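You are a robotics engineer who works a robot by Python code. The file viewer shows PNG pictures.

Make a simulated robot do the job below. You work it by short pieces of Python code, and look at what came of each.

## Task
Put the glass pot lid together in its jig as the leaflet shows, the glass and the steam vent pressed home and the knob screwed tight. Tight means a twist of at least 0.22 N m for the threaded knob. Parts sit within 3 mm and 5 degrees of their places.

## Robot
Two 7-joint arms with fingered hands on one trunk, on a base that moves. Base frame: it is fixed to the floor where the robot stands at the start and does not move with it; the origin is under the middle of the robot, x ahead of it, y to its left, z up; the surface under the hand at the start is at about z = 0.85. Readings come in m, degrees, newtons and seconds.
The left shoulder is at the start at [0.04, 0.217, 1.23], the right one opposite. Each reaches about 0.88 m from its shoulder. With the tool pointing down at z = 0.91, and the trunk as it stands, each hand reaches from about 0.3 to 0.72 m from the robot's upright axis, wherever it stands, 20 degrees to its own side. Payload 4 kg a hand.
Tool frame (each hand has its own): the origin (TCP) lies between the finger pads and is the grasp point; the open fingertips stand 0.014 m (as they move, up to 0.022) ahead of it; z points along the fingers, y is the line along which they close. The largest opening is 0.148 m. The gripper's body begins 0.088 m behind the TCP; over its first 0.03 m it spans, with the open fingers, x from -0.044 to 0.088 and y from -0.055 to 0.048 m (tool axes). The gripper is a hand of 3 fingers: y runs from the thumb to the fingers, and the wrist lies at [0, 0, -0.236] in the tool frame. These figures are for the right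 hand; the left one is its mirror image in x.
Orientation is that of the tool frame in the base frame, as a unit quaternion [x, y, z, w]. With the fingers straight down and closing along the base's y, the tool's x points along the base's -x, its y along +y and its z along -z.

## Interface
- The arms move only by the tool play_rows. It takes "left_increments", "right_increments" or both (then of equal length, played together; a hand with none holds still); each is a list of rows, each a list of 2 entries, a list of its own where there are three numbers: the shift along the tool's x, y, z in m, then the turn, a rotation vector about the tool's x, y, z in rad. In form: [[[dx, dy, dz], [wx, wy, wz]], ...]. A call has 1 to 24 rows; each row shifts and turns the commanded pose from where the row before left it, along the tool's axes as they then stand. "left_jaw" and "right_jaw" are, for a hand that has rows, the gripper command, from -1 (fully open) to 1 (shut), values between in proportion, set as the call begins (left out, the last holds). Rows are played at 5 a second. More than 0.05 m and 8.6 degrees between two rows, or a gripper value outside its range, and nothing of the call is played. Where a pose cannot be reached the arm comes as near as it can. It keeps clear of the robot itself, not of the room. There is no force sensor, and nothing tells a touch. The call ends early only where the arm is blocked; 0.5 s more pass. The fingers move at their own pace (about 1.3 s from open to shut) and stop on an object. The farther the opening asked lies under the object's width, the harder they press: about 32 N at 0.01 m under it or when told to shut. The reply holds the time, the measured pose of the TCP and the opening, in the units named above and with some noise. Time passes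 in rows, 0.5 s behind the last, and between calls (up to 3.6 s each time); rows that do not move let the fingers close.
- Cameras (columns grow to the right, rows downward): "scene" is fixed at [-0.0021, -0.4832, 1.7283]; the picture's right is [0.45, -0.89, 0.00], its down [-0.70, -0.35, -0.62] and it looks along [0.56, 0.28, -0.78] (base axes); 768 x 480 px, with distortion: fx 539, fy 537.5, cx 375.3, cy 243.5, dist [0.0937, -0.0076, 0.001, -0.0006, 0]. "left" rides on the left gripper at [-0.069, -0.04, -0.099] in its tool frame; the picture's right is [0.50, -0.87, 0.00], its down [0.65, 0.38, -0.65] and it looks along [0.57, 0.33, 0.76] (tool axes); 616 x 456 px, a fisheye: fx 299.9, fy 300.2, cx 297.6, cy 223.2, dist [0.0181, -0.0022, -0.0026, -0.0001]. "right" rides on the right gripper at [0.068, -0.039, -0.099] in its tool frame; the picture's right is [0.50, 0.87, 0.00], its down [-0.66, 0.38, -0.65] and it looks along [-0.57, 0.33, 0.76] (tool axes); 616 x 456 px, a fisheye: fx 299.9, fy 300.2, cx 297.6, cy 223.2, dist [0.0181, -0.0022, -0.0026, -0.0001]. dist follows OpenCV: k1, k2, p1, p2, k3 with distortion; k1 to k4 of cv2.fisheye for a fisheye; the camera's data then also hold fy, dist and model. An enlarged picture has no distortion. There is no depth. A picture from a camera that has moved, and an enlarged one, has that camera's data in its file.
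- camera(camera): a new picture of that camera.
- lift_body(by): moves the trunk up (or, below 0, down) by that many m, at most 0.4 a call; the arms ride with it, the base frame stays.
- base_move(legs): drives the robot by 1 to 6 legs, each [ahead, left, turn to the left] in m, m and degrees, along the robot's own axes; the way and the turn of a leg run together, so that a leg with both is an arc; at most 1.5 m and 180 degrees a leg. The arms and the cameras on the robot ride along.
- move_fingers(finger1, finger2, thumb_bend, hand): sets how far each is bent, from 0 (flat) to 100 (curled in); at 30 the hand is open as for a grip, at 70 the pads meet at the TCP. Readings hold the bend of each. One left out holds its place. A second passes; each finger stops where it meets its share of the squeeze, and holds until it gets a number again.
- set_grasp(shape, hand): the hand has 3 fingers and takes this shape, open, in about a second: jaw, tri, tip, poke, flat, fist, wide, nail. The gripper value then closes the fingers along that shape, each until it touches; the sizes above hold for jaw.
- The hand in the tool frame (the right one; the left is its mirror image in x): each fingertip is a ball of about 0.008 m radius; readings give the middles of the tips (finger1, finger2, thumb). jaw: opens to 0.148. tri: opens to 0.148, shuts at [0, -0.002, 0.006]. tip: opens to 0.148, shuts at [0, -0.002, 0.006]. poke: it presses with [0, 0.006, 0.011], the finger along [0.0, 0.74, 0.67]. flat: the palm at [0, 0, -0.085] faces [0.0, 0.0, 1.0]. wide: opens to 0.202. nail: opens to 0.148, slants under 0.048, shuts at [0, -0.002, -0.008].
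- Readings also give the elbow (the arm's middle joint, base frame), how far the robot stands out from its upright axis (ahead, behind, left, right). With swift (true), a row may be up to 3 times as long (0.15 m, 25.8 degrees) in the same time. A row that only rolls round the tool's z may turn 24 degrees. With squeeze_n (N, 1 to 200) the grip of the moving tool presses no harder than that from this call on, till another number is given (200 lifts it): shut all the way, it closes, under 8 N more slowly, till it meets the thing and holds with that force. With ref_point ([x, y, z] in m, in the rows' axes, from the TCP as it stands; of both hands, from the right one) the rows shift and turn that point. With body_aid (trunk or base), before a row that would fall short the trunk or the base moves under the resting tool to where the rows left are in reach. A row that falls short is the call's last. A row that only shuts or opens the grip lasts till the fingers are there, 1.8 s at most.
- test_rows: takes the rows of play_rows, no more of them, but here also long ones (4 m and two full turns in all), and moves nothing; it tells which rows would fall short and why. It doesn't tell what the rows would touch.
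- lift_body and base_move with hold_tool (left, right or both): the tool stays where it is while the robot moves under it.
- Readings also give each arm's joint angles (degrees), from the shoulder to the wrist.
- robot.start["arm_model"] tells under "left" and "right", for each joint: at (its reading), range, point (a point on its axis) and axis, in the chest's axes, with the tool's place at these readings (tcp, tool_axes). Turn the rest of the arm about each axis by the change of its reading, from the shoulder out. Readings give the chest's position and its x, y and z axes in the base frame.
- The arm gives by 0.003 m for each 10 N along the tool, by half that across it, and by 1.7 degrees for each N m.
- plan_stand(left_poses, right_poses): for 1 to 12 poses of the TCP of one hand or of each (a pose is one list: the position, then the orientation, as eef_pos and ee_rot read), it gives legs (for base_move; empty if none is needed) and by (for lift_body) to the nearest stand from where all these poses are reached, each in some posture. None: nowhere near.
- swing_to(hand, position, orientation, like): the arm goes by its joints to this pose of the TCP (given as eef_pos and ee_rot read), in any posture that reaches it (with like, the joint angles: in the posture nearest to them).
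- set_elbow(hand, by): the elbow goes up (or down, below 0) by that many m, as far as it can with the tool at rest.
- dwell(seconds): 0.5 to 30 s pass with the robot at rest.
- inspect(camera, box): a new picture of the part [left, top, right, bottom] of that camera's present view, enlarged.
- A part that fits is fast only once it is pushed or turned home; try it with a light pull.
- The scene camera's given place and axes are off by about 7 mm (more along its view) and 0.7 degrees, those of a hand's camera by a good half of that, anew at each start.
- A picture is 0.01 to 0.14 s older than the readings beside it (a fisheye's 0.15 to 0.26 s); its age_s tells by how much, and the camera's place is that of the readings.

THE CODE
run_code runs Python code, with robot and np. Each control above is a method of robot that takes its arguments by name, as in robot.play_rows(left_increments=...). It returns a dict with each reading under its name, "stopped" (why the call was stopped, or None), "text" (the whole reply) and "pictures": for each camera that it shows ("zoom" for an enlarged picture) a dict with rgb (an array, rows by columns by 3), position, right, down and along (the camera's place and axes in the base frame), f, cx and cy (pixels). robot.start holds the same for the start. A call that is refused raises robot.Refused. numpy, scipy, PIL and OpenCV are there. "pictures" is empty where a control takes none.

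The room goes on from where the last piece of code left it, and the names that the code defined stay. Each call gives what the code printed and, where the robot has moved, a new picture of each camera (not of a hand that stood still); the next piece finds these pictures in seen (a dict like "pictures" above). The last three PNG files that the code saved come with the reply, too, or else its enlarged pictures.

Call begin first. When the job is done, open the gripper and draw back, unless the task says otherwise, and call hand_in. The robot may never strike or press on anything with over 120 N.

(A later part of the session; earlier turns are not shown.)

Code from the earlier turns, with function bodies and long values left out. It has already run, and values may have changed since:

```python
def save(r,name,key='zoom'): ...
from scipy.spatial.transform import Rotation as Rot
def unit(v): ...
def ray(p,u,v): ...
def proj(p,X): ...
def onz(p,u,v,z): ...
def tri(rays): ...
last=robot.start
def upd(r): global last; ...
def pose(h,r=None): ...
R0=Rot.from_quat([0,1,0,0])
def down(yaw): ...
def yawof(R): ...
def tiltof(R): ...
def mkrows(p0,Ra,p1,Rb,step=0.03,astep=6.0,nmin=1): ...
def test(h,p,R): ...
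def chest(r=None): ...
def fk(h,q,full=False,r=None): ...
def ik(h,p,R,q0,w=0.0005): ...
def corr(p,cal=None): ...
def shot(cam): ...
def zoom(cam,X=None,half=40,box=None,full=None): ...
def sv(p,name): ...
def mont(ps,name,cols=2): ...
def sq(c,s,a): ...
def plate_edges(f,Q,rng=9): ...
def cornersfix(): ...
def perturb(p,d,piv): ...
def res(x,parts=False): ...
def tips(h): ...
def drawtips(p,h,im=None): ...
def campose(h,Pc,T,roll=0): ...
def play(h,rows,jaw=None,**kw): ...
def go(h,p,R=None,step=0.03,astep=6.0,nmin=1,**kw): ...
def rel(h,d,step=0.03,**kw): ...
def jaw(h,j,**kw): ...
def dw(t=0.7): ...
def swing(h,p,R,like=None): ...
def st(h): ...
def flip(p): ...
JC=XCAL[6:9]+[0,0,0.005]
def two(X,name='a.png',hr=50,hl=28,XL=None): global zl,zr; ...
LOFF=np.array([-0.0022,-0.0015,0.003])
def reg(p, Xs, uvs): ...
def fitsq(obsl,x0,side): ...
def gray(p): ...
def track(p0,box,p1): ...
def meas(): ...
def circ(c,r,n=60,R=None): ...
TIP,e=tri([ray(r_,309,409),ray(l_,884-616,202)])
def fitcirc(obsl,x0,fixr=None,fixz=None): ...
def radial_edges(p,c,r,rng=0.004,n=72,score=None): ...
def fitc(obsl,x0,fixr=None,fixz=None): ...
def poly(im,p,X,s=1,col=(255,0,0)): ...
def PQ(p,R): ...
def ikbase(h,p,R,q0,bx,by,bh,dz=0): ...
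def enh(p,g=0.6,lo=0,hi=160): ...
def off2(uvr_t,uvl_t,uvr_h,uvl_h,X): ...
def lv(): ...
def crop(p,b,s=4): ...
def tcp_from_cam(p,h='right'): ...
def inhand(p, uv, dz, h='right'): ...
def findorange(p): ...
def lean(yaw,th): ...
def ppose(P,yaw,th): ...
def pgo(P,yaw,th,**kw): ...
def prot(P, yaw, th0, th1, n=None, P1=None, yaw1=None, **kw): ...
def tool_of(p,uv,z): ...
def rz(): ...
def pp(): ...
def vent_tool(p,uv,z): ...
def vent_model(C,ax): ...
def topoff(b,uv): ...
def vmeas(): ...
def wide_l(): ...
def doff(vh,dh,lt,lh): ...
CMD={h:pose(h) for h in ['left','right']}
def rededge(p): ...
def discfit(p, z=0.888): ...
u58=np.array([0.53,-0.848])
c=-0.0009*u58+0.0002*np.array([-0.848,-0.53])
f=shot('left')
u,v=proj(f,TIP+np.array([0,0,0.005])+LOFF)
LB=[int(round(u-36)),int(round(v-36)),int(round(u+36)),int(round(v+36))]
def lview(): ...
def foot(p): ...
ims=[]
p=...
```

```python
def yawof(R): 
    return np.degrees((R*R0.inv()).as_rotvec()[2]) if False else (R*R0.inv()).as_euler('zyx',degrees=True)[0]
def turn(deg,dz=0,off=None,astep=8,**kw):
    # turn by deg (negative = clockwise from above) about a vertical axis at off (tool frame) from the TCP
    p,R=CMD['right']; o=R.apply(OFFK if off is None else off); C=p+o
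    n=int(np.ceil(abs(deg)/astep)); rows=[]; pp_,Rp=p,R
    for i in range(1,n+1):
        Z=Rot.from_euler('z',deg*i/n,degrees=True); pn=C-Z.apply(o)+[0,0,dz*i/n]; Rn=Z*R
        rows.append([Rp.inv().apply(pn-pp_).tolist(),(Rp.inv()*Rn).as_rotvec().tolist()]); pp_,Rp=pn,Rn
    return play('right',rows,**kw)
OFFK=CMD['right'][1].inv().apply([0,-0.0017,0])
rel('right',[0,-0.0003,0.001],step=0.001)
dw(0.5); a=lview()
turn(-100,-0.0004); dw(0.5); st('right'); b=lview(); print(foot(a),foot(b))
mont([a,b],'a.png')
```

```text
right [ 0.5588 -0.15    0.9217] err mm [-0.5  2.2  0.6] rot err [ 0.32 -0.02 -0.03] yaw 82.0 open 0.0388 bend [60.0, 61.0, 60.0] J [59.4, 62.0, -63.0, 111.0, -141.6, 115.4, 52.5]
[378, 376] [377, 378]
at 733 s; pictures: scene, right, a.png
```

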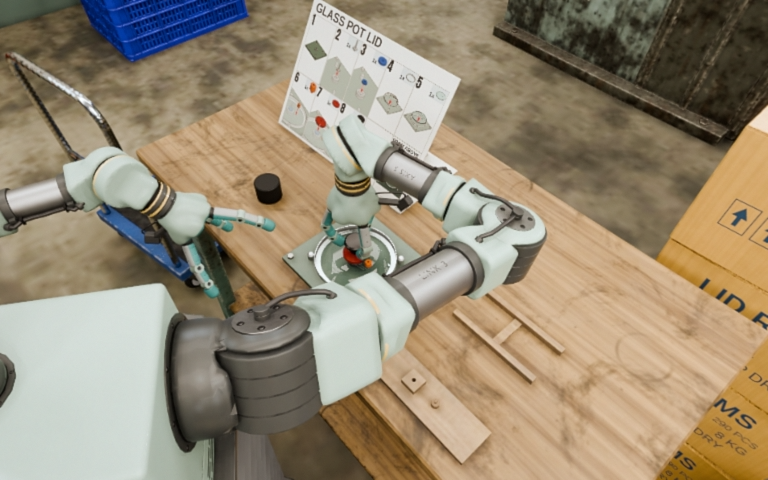

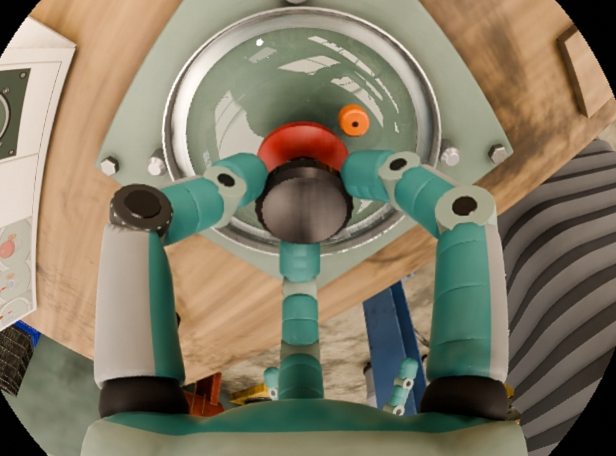

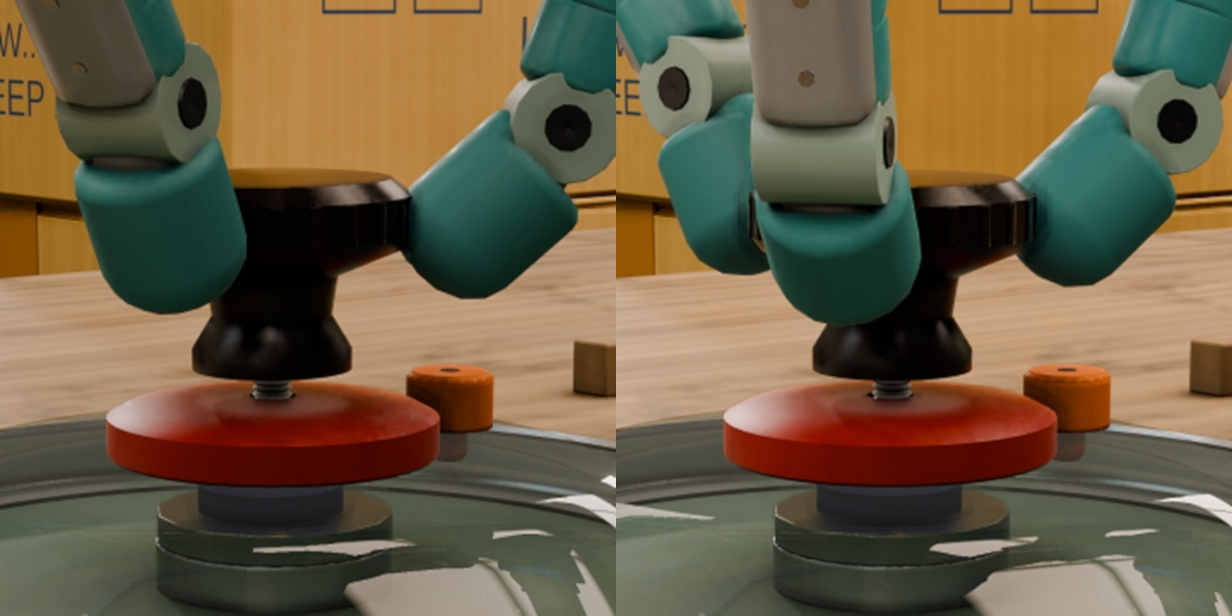

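```python
def footf(p):
    im=p['rgb'].astype(float); out=[]
    for u0 in (228,240,310,322):
        col=im[330:420,u0-3:u0+4].mean(1)[:,0]; k=np.where(col<40)[0]
        if not len(k): out.append(np.nan); continue
        # first bright crossing below the knob
        j=k[0]
        while j<len(col)-1 and col[j+1]<60: j+=1
        out.append(round(330+j+(60-col[j])/max(col[min(j+1,len(col)-1)]-col[j],1),1))
    return out
print(footf(a),footf(b))
turn(-100,-0.0004); dw(0.5); st('right'); c=lview(); print(footf(c))
mont([b,c],'a.png')
```

```text
[np.float64(378.2), np.float64(379.2), np.float64(378.0), np.float64(376.5)] [np.float64(377.1), np.float64(378.5), np.float64(378.6), np.float64(377.3)]
right [ 0.5568 -0.1523  0.9224] err mm [-0.2  1.2  1.7] rot err [-0.02 -0.11 -0.19] yaw -18.2 open 0.0364 bend [60.0, 60.0, 61.0] J [50.3, 59.3, -50.1, 111.7, -151.0, 125.5, 145.5]
[np.float64(377.1), np.float64(378.7), np.float64(381.1), np.float64(380.2)]
at 736 s; pictures: scene, right, a.png
```

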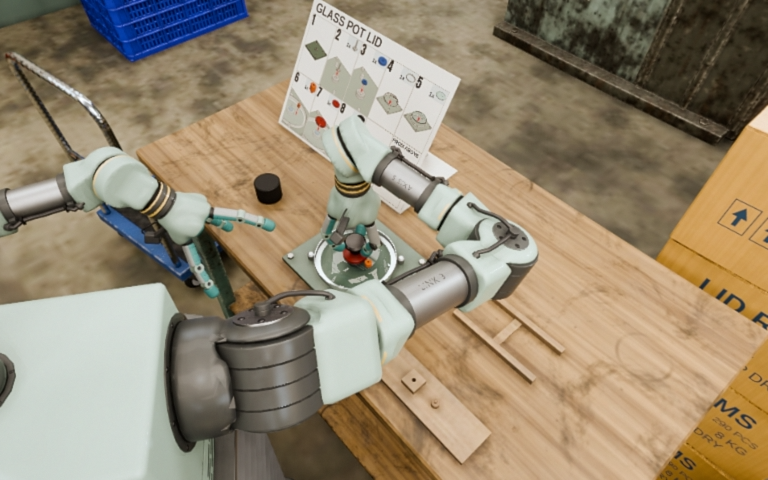

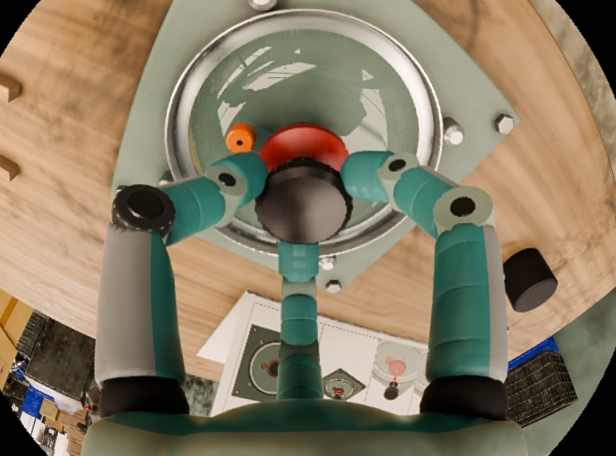

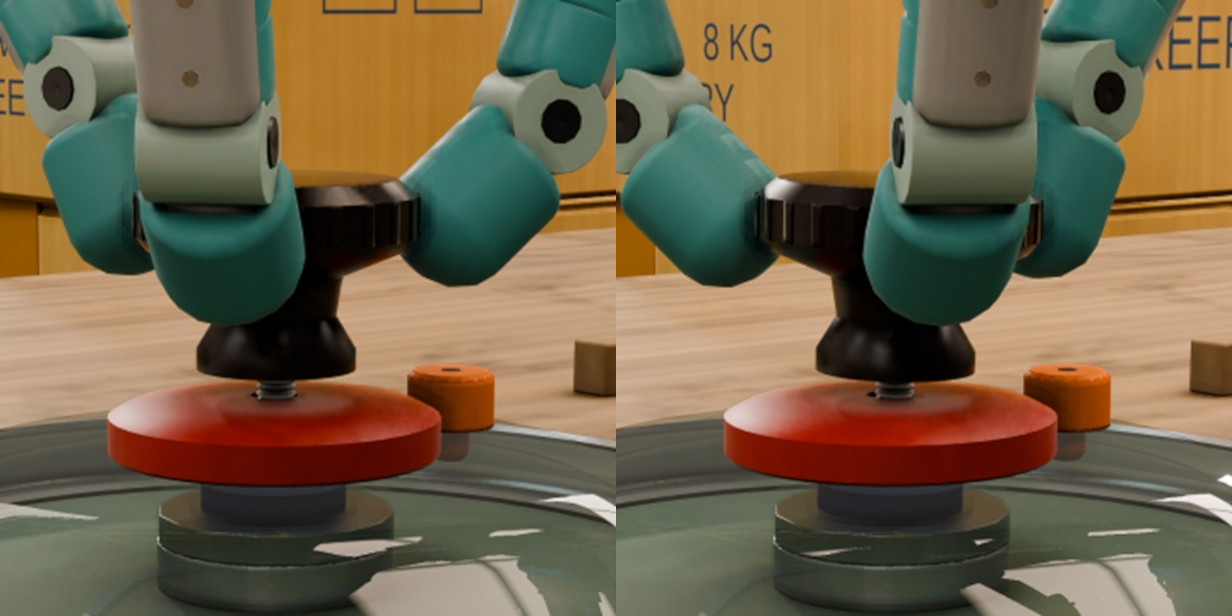

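```python
rel('right',[0,0,0.0012],step=0.001)
jaw('right',0.28); a=lview(); print(footf(a))
KC=np.array([0.5583,-0.1513])
go('right',[KC[0],KC[1],0.9225],None,step=0.002)
OFFK=np.zeros(3)
turn(150,astep=20); st('right'); turn(150,astep=20); dw(0.5); st('right')
b=lview(); print(footf(b)); z_=zoom('right',np.array([KC[0],KC[1],0.91]),90)
mont([a,b,z_],'a.png',3)
```

```text
[np.float64(377.9), np.float64(378.9), np.float64(379.3), np.float64(378.3)]
right [ 0.56  -0.151  0.924] err mm [1.7 0.3 1.5] rot err [-0.47  0.08  0.2 ] yaw 132.2 open 0.0526 bend [56.0, 56.0, 56.0] J [70.9, 63.4, -78.4, 110.8, -134.0, 106.8, 8.3]
right [ 0.5602 -0.1512  0.9236] err mm [1.9 0.1 1.1] rot err [-0.16 -0.02  0.02] yaw -78.0 open 0.0526 bend [56.0, 56.0, 56.0] J [86.5, 63.7, -99.3, 111.0, -124.7, 94.6, -134.9]
[np.float64(378.1), np.float64(379.1), np.float64(379.4), np.float64(378.4)]
at 744 s; pictures: scene, right, a.png
```

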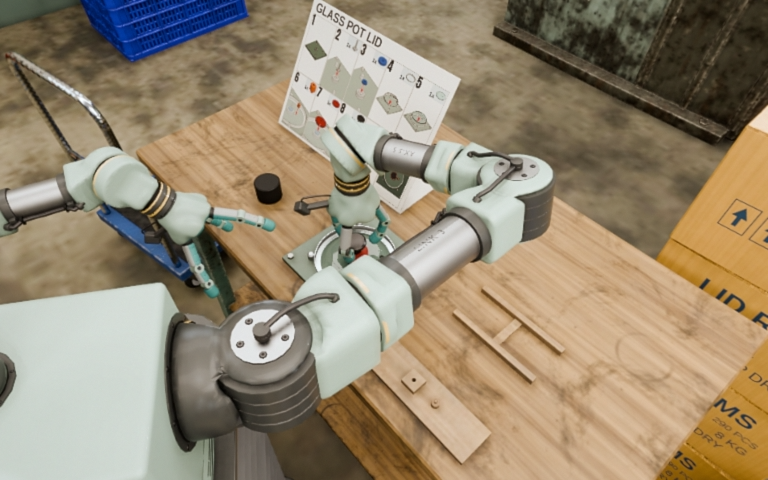

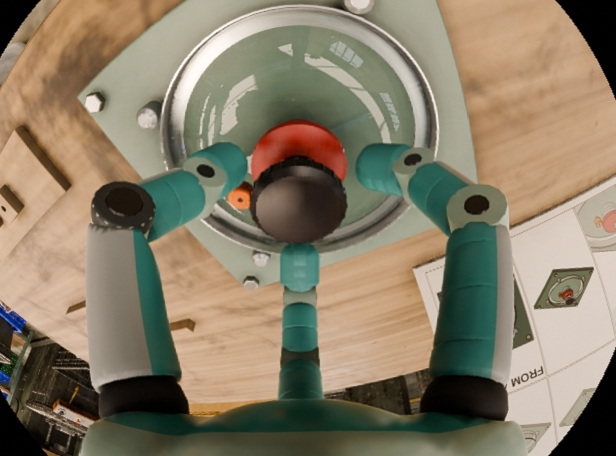

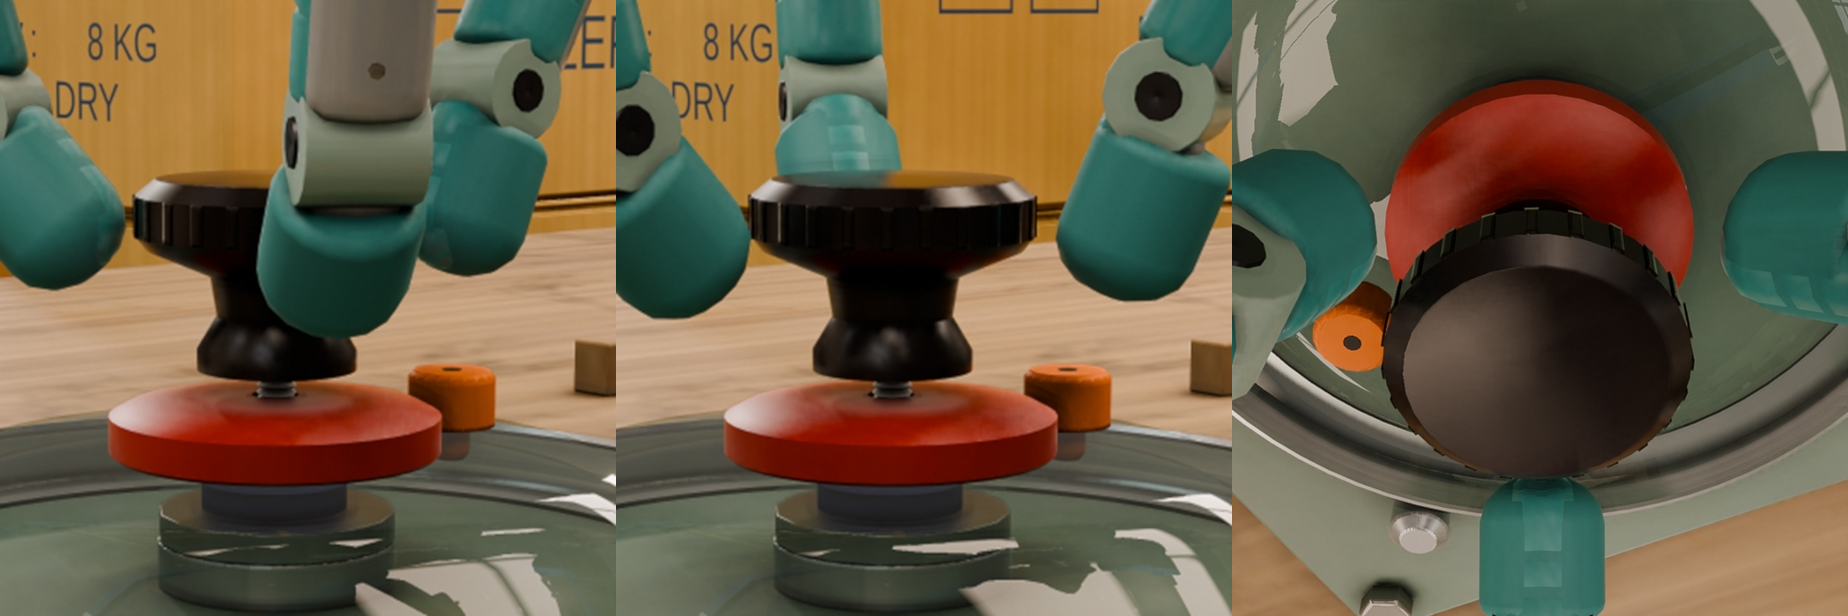

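```python
def ventu(p):
    im=p['rgb'].astype(float)[365:385,395:520]; m=(im[...,0]>130)&(im[...,1]<0.55*im[...,0])&(im[...,1]>0.22*im[...,0])&(im[...,2]<0.25*im[...,0])
    w=np.where(m[10:].sum(0)>=5)[0]; return (int(w.min()+395),int(w.max()+395)) if len(w) else None
def chk(tag=''):
    dw(0.5); p=lview(); P,R=pose('right'); e=np.degrees((R*CMD['right'][1].inv()).as_rotvec())
    print(tag,'foot',[float(x) for x in footf(p)],'vent',ventu(p),'roterr',e.round(2),'dp',((P-CMD['right'][0])*1000).round(1),'open',last['right_opening'],'J7',last['right_joint angles'][6]); return p
rel('right',[-0.0005,-0.0003,0],step=0.002)
jaw('right',1,squeeze_n=10); ims=[chk('grip')]
for i in range(3):
    turn(-100,-0.00035); ims.append(chk(i))
mont(ims,'a.png')
```

```text
grip foot [378.5, 379.1, 376.8, 375.2] vent (447, 493) roterr [-0.09  0.07  0.02] dp [-0.7  0.3  0.1] open 0.0367 J7 -134.8
0 foot [378.3, 379.9, 381.5, 380.4] vent (450, 494) roterr [-0.12  0.23  0.29] dp [-1.   0.7  0.1] open 0.037 J7 -39.3
1 foot [382.5, 384.4, 385.8, 384.4] vent (450, 494) roterr [0.01 0.16 0.3 ] dp [-0.  -0.1 -0.3] open 0.0366 J7 54.5
2 foot [386.4, 387.4, 385.3, 383.3] vent (437, 494) roterr [-0.19  0.26  0.28] dp [-0.1 -0.  -0.1] open 0.0371 J7 144.9
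at 758 s; pictures: scene, right, a.png
```

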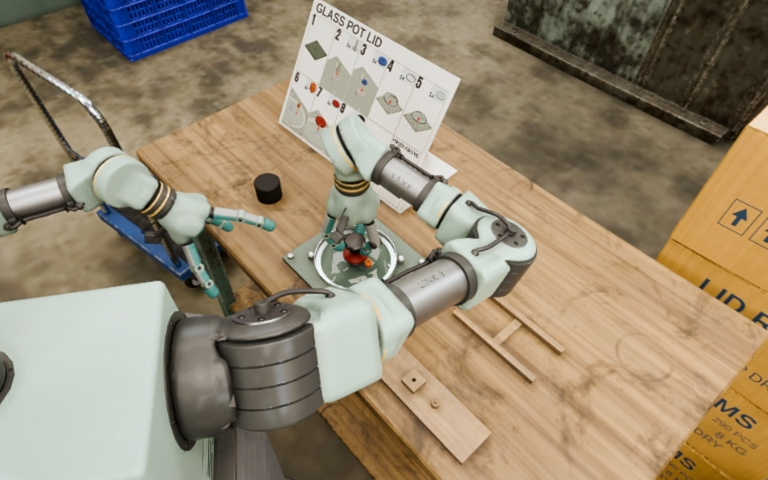

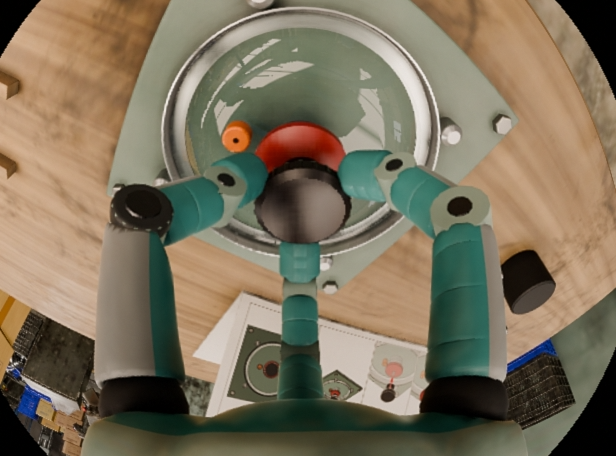

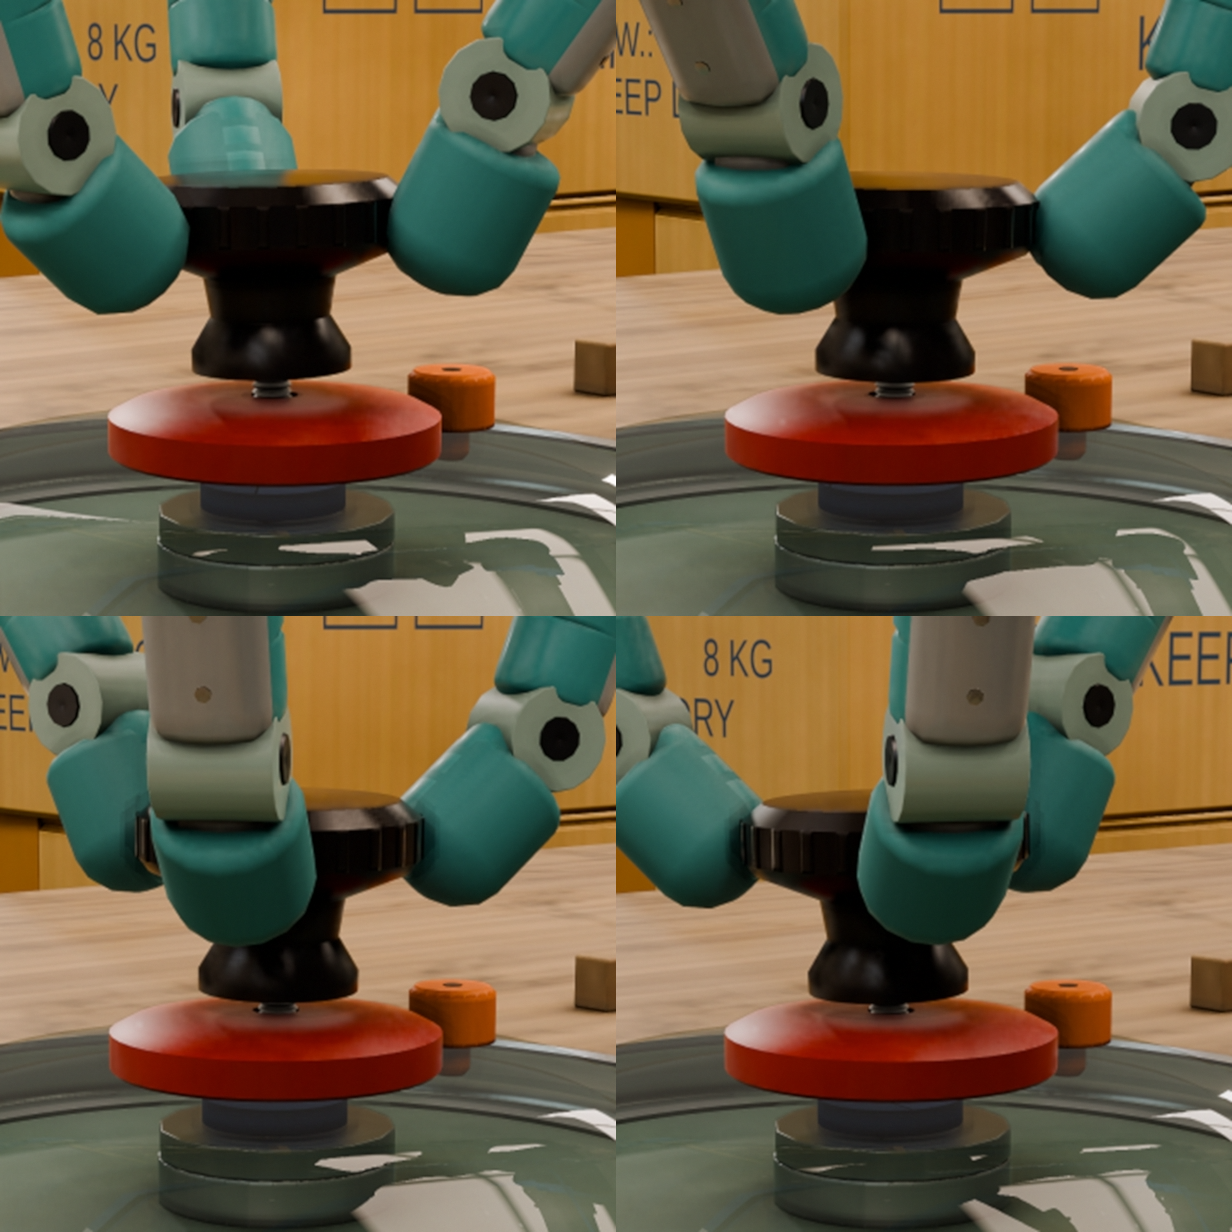

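```python
def rewind(deg=300):
    jaw('right',0.28); turn(deg,astep=20)
rewind(); ims=[]
jaw('right',1,squeeze_n=10); ims=[chk('grip')]
for i in range(3):
    turn(-100,-0.00042); ims.append(chk(i))
print(CMD['right'][0])
mont(ims,'a.png')
```

```text
grip foot [382.2, 383.6, 383.7, 382.3] vent (450, 495) roterr [-0.25  0.06 -0.14] dp [-0.  -0.3 -0.2] open 0.0381 J7 -134.4
0 foot [383.8, 385.5, 386.9, 385.8] vent (451, 495) roterr [-0.12  0.23  0.29] dp [-0.4  0.4  1.7] open 0.0381 J7 -39.2
1 foot [382.3, 383.8, 384.4, 383.4] vent (465, 496) roterr [-0.14  0.33  0.38] dp [-0.2  0.1  2.3] open 0.038 J7 54.6
2 foot [381.1, 382.5, 382.0, 380.7] vent (474, 494) roterr [-0.21  0.15  0.62] dp [0.8 0.7 2.2] open 0.038 J7 145.5
[ 0.5578 -0.1516  0.9202]
at 778 s; pictures: scene, a.png
```

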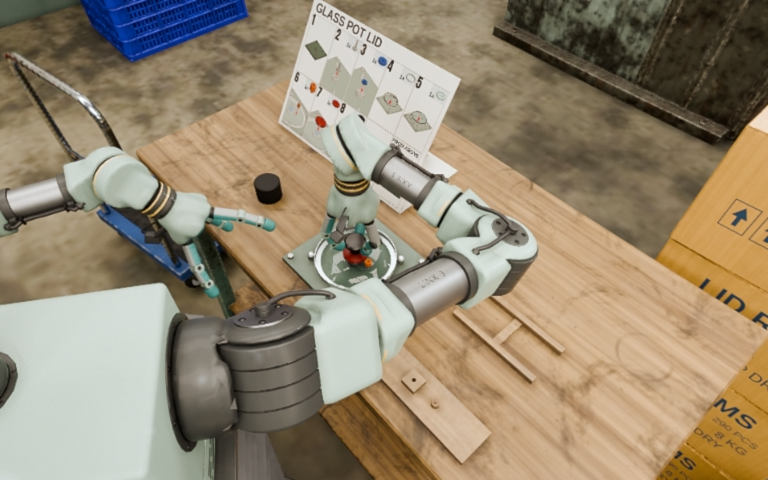

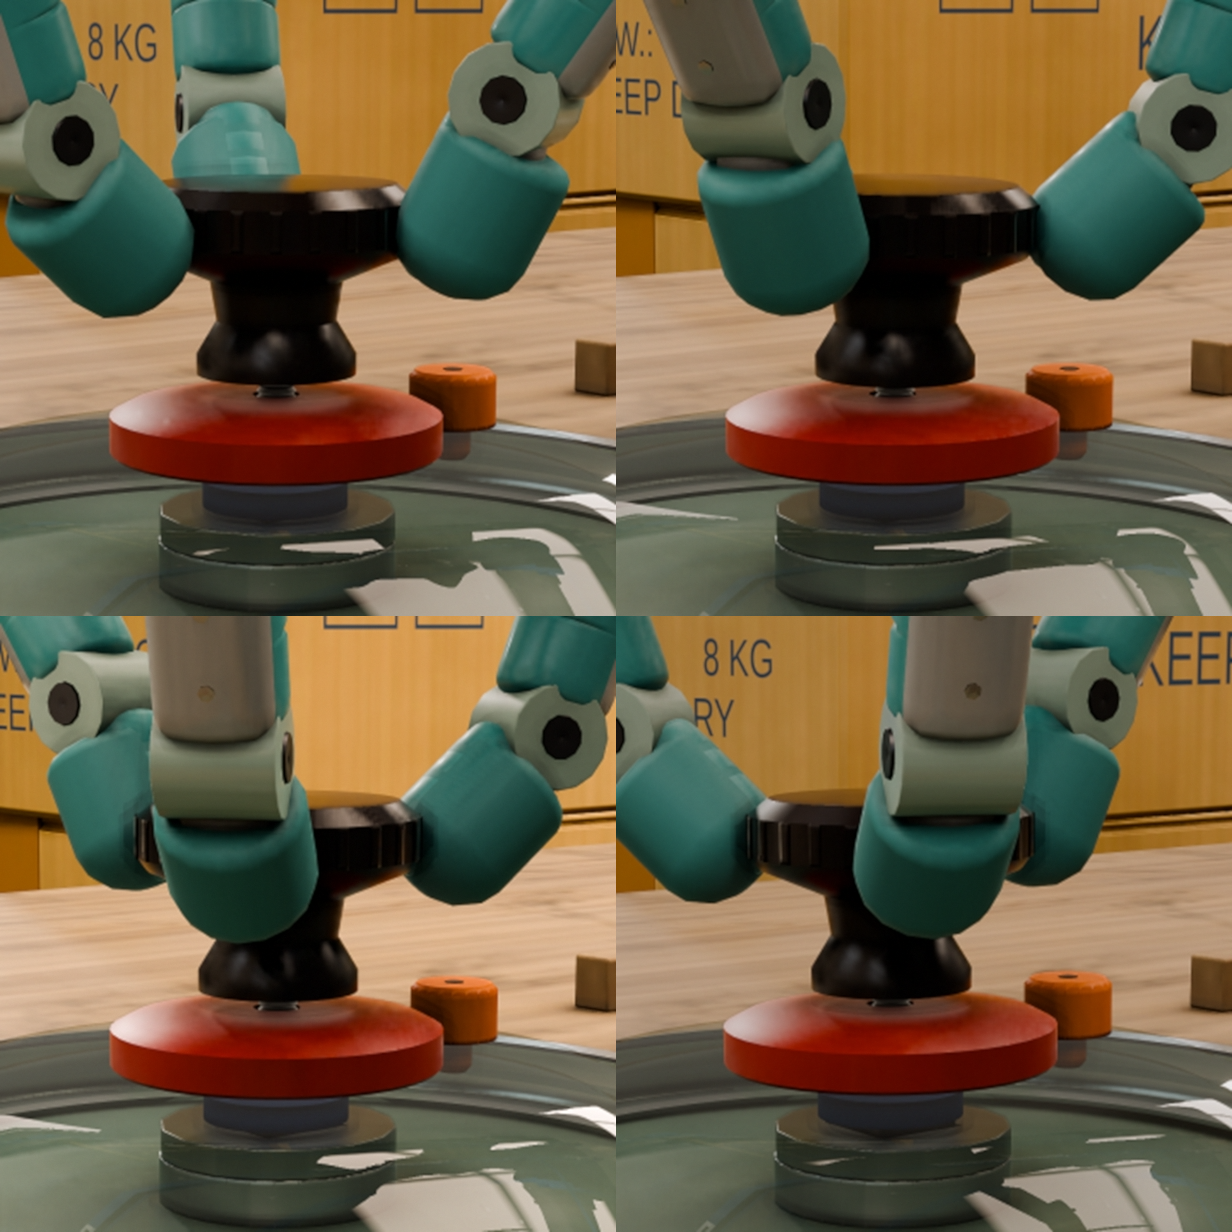

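```python
a=flip(zoom('left',JC+np.array([0,0,0.002])+LOFF,14)); b=flip(zoom('left',TIP+np.array([0,0,-0.007])+LOFF,14)); c=flip(zoom('left',JC+LOFF,75))
def gam(p,g=0.55): 
    im=p['rgb'] if isinstance(p,dict) else p
    return (255*(im/255.)**g).astype(np.uint8)
mont([gam(a),gam(b),c],'a.png',3)
for i in range(4):
    dw(0.5); P,R=pose('right'); print(np.degrees((R*CMD['right'][1].inv()).as_rotvec()).round(2),((P-CMD['right'][0])*1000).round(1))
print(last['right_fingertips'])
```

```text
[-0.21  0.15  0.62] [0.8 0.7 2.3]
[-0.21  0.15  0.62] [0.8 0.7 2.4]
[-0.21  0.15  0.62] [0.8 0.8 2.5]
[-0.21  0.15  0.62] [0.8 0.7 2.5]
[[0.0216, 0.0132, 0.0058], [-0.0233, 0.0121, 0.0067], [0.0006, -0.0262, 0.0061]]
at 780 s; pictures: scene, a.png
```

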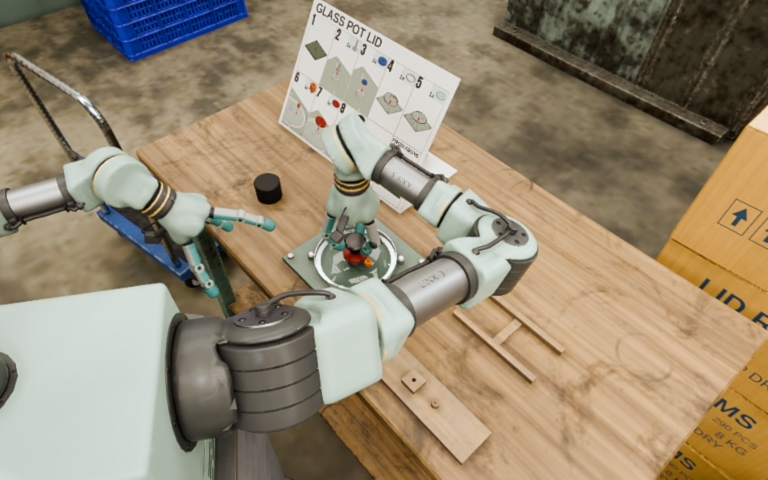

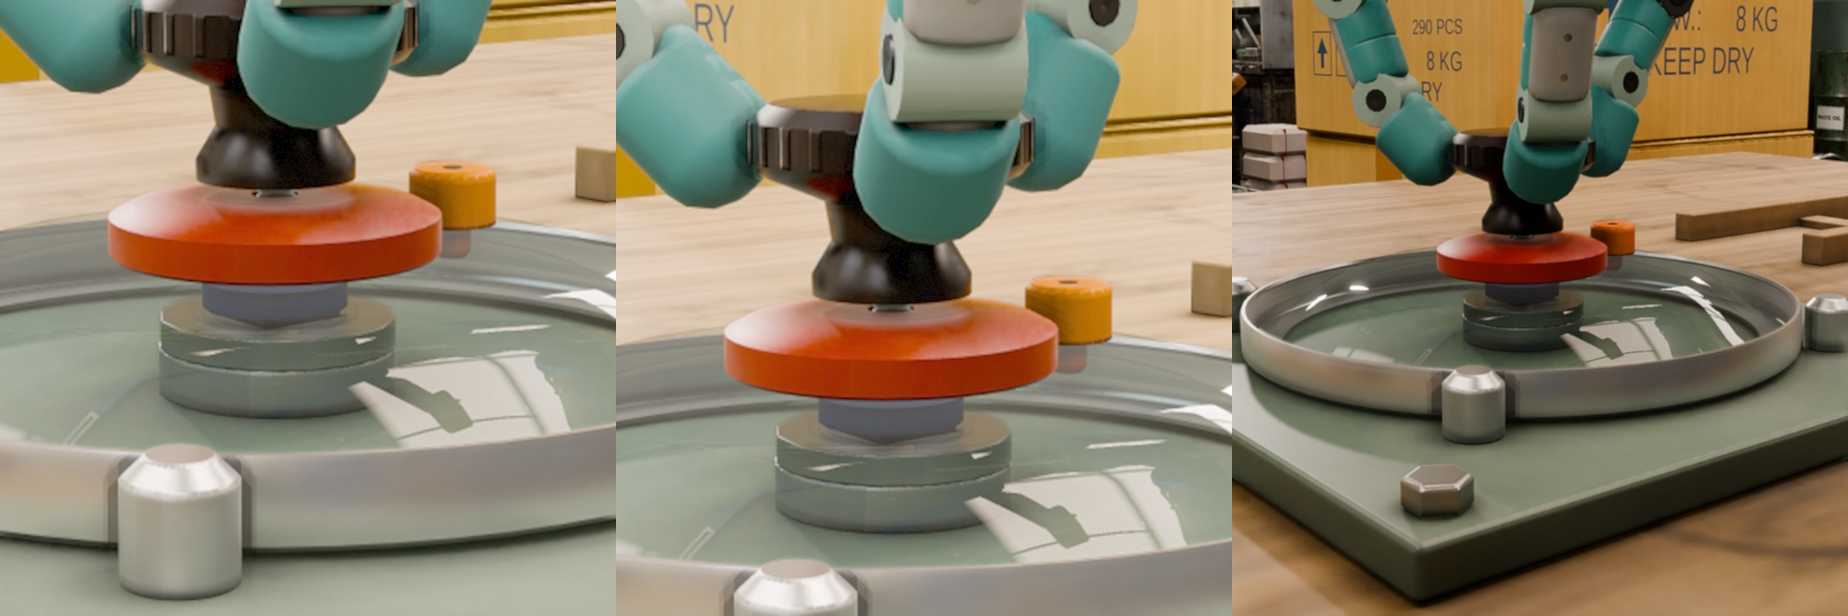

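```python
rel('right',[0,0,-0.0015],step=0.001); a=chk('1.5')
rel('right',[0,0,-0.0015],step=0.001); b=chk('3')
mont([gam(a,0.7),gam(b,0.7)],'a.png')
```

```text
1.5 foot [387.5, 389.3, 390.0, 389.1] vent (446, 495) roterr [-0.23  0.04  0.62] dp [-0.3  0.4  2.2] open 0.0375 J7 145.8
3 foot [391.0, 392.3, 391.8, 336.2] vent (425, 494) roterr [-0.23  0.04  0.17] dp [0.1 0.9 3.3] open 0.0371 J7 146.0
at 783 s; pictures: scene, a.png
```

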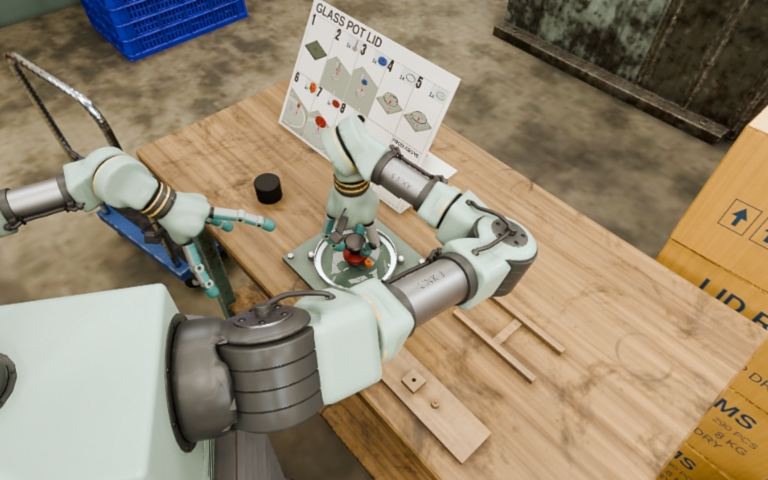

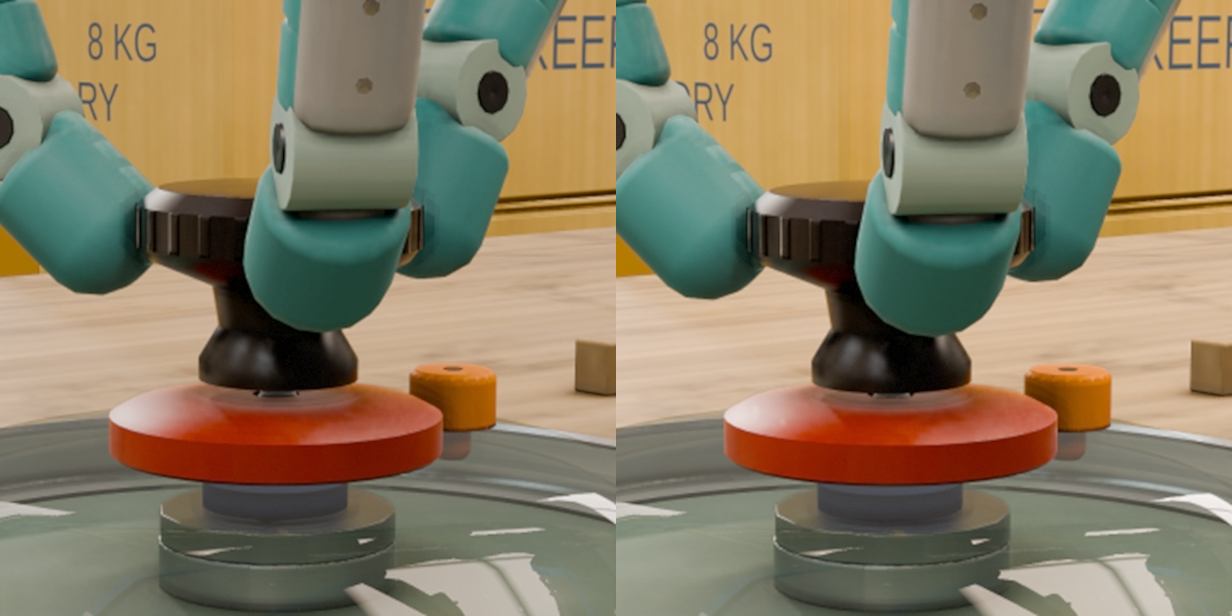

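```python
def ventc(p):
    # black hole on the vent's top
    im=p['rgb'].astype(float)[355:380,425:490]; w=np.clip(110-im[...,0],0,None)*(im[...,0]<110)
    sub=np.zeros_like(w); 
    org=(im[...,0]>140)&(im[...,2]<0.3*im[...,0]); 
    w=np.clip(np.median(im[...,0][org])-im[...,0]-35,0,None)*((im[...,2]>0.33*im[...,0])&(im[...,0]<120))
    ys,xs=np.mgrid[355:380,425:490]
    return (round(float((w*xs).sum()/w.sum()),1),round(float((w*ys).sum()/w.sum()),1)) if w.sum()>0 else None
VREF=lview()
def ventc(p): 
    d,m=track(VREF,(440,360,502,428),p); return d.round(1).tolist()
def chk(tag=''):
    dw(0.5); p=lview(); P,R=pose('right'); e=np.degrees((R*CMD['right'][1].inv()).as_rotvec())
    print(tag,'foot',[float(x) for x in footf(p)],'vent',ventc(p),'roterr',e.round(2),'dp',((P-CMD['right'][0])*1000).round(1),'open',last['right_opening'],'J7',last['right_joint angles'][6]); return p
jaw('right',0.28); rel('right',[0,0,0.0025],step=0.002); turn(300,astep=20)
jaw('right',1,squeeze_n=10); ims=[chk('grip')]
rel('right',[0,0,-0.002],step=0.001); ims.append(chk('press'))
for i in range(4):
    turn(-60,-0.00025); ims.append(chk(i))
    if abs(ventc(ims[-1])[0])>4: break
print(CMD['right'][0])
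mont([gam(i,0.7) for i in ims],'a.png',3)
```

```text
grip foot [388.7, 390.4, 390.9, 389.6] vent [1.2000000476837158, -0.5] roterr [-0.02  0.16  0.34] dp [-0.7  0.1  2. ] open 0.0378 J7 -134.8
press foot [392.2, 393.3, 393.0, 333.2] vent [-0.5, -0.0] roterr [-0.02  0.16  0.34] dp [1.1 0.6 3.5] open 0.0378 J7 -134.9
0 foot [395.1, 396.4, 395.6, 335.3] vent [-1.600000023841858, 1.2999999523162842] roterr [0.11 0.04 0.45] dp [1.  0.7 3.7] open 0.037 J7 -77.3
1 foot [393.1, 394.4, 393.5, 334.1] vent [0.4000000059604645, -0.10000000149011612] roterr [-0.11  0.02  0.51] dp [1.4 0.2 3.6] open 0.037 J7 -20.4
2 foot [393.5, 394.8, 395.5, 394.5] vent [-0.10000000149011612, 0.20000000298023224] roterr [0.   0.   0.34] dp [-0.6 -0.1  3. ] open 0.0368 J7 36.9
3 foot [395.1, 396.5, 396.7, 395.8] vent [-0.0, 0.10000000149011612] roterr [-0.11 -0.04  0.45] dp [-0.6 -0.1  3.7] open 0.0378 J7 92.4
[ 0.5578 -0.1516  0.9167]
at 805 s; pictures: scene, right, a.png
```

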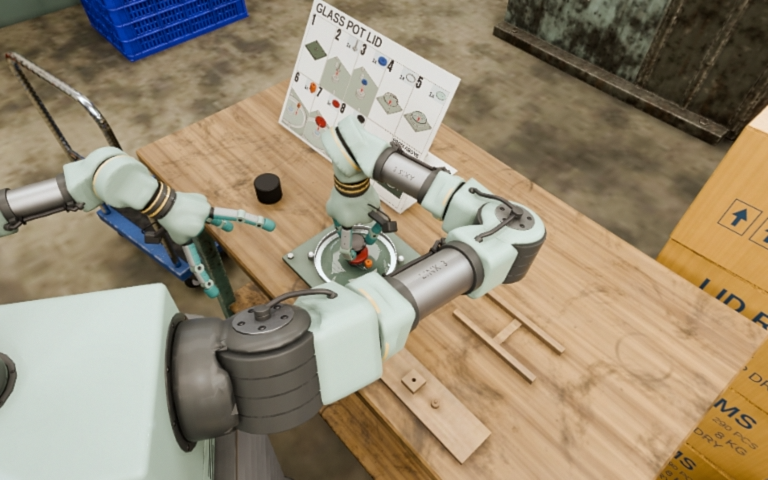

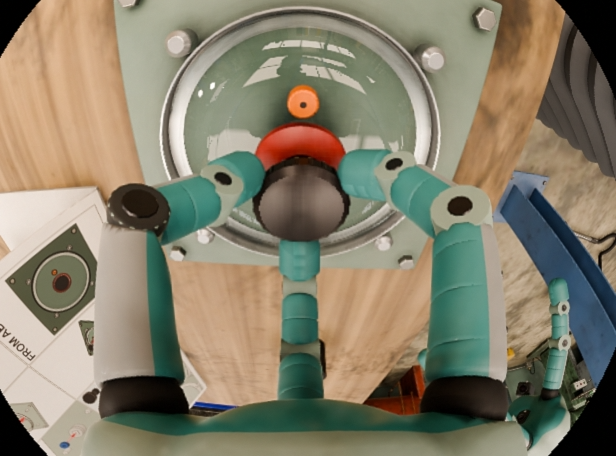

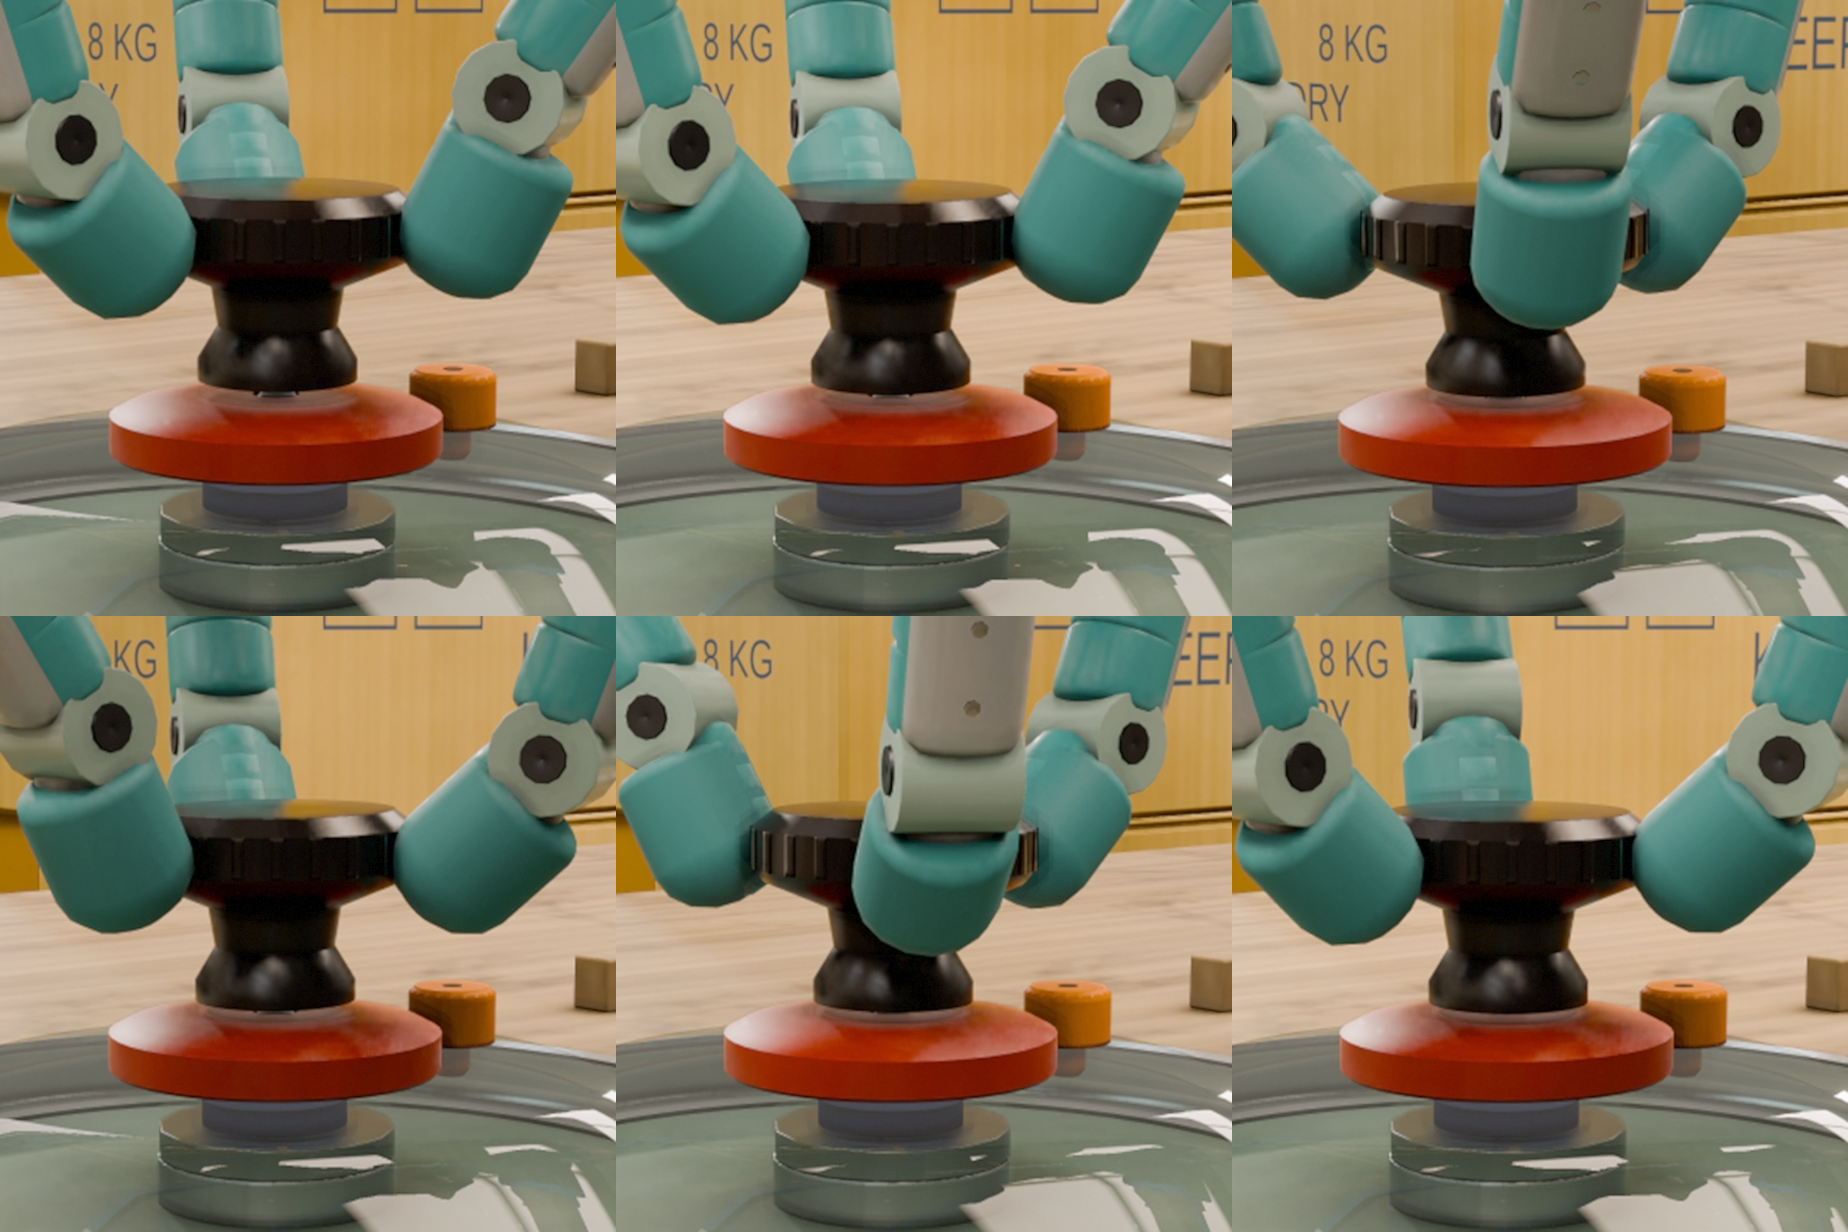

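```python
RB=[263,140,343,220]
def rview(): return zoom('right',box=RB)
r0=rview()
turn(-55,-0.00023); l1=chk('end'); r1=rview()
mont([gam(r0,0.5),gam(r1,0.5),gam(l1,0.7)],'a.png',3)
```

```text
end foot [398.0, 399.0, 398.6, 338.8] vent [-0.30000001192092896, 0.30000001192092896] roterr [-0.21  0.14  0.14] dp [ 0.5 -0.3  3.3] open 0.0378 J7 141.5
at 807 s; pictures: scene, right, a.png
```

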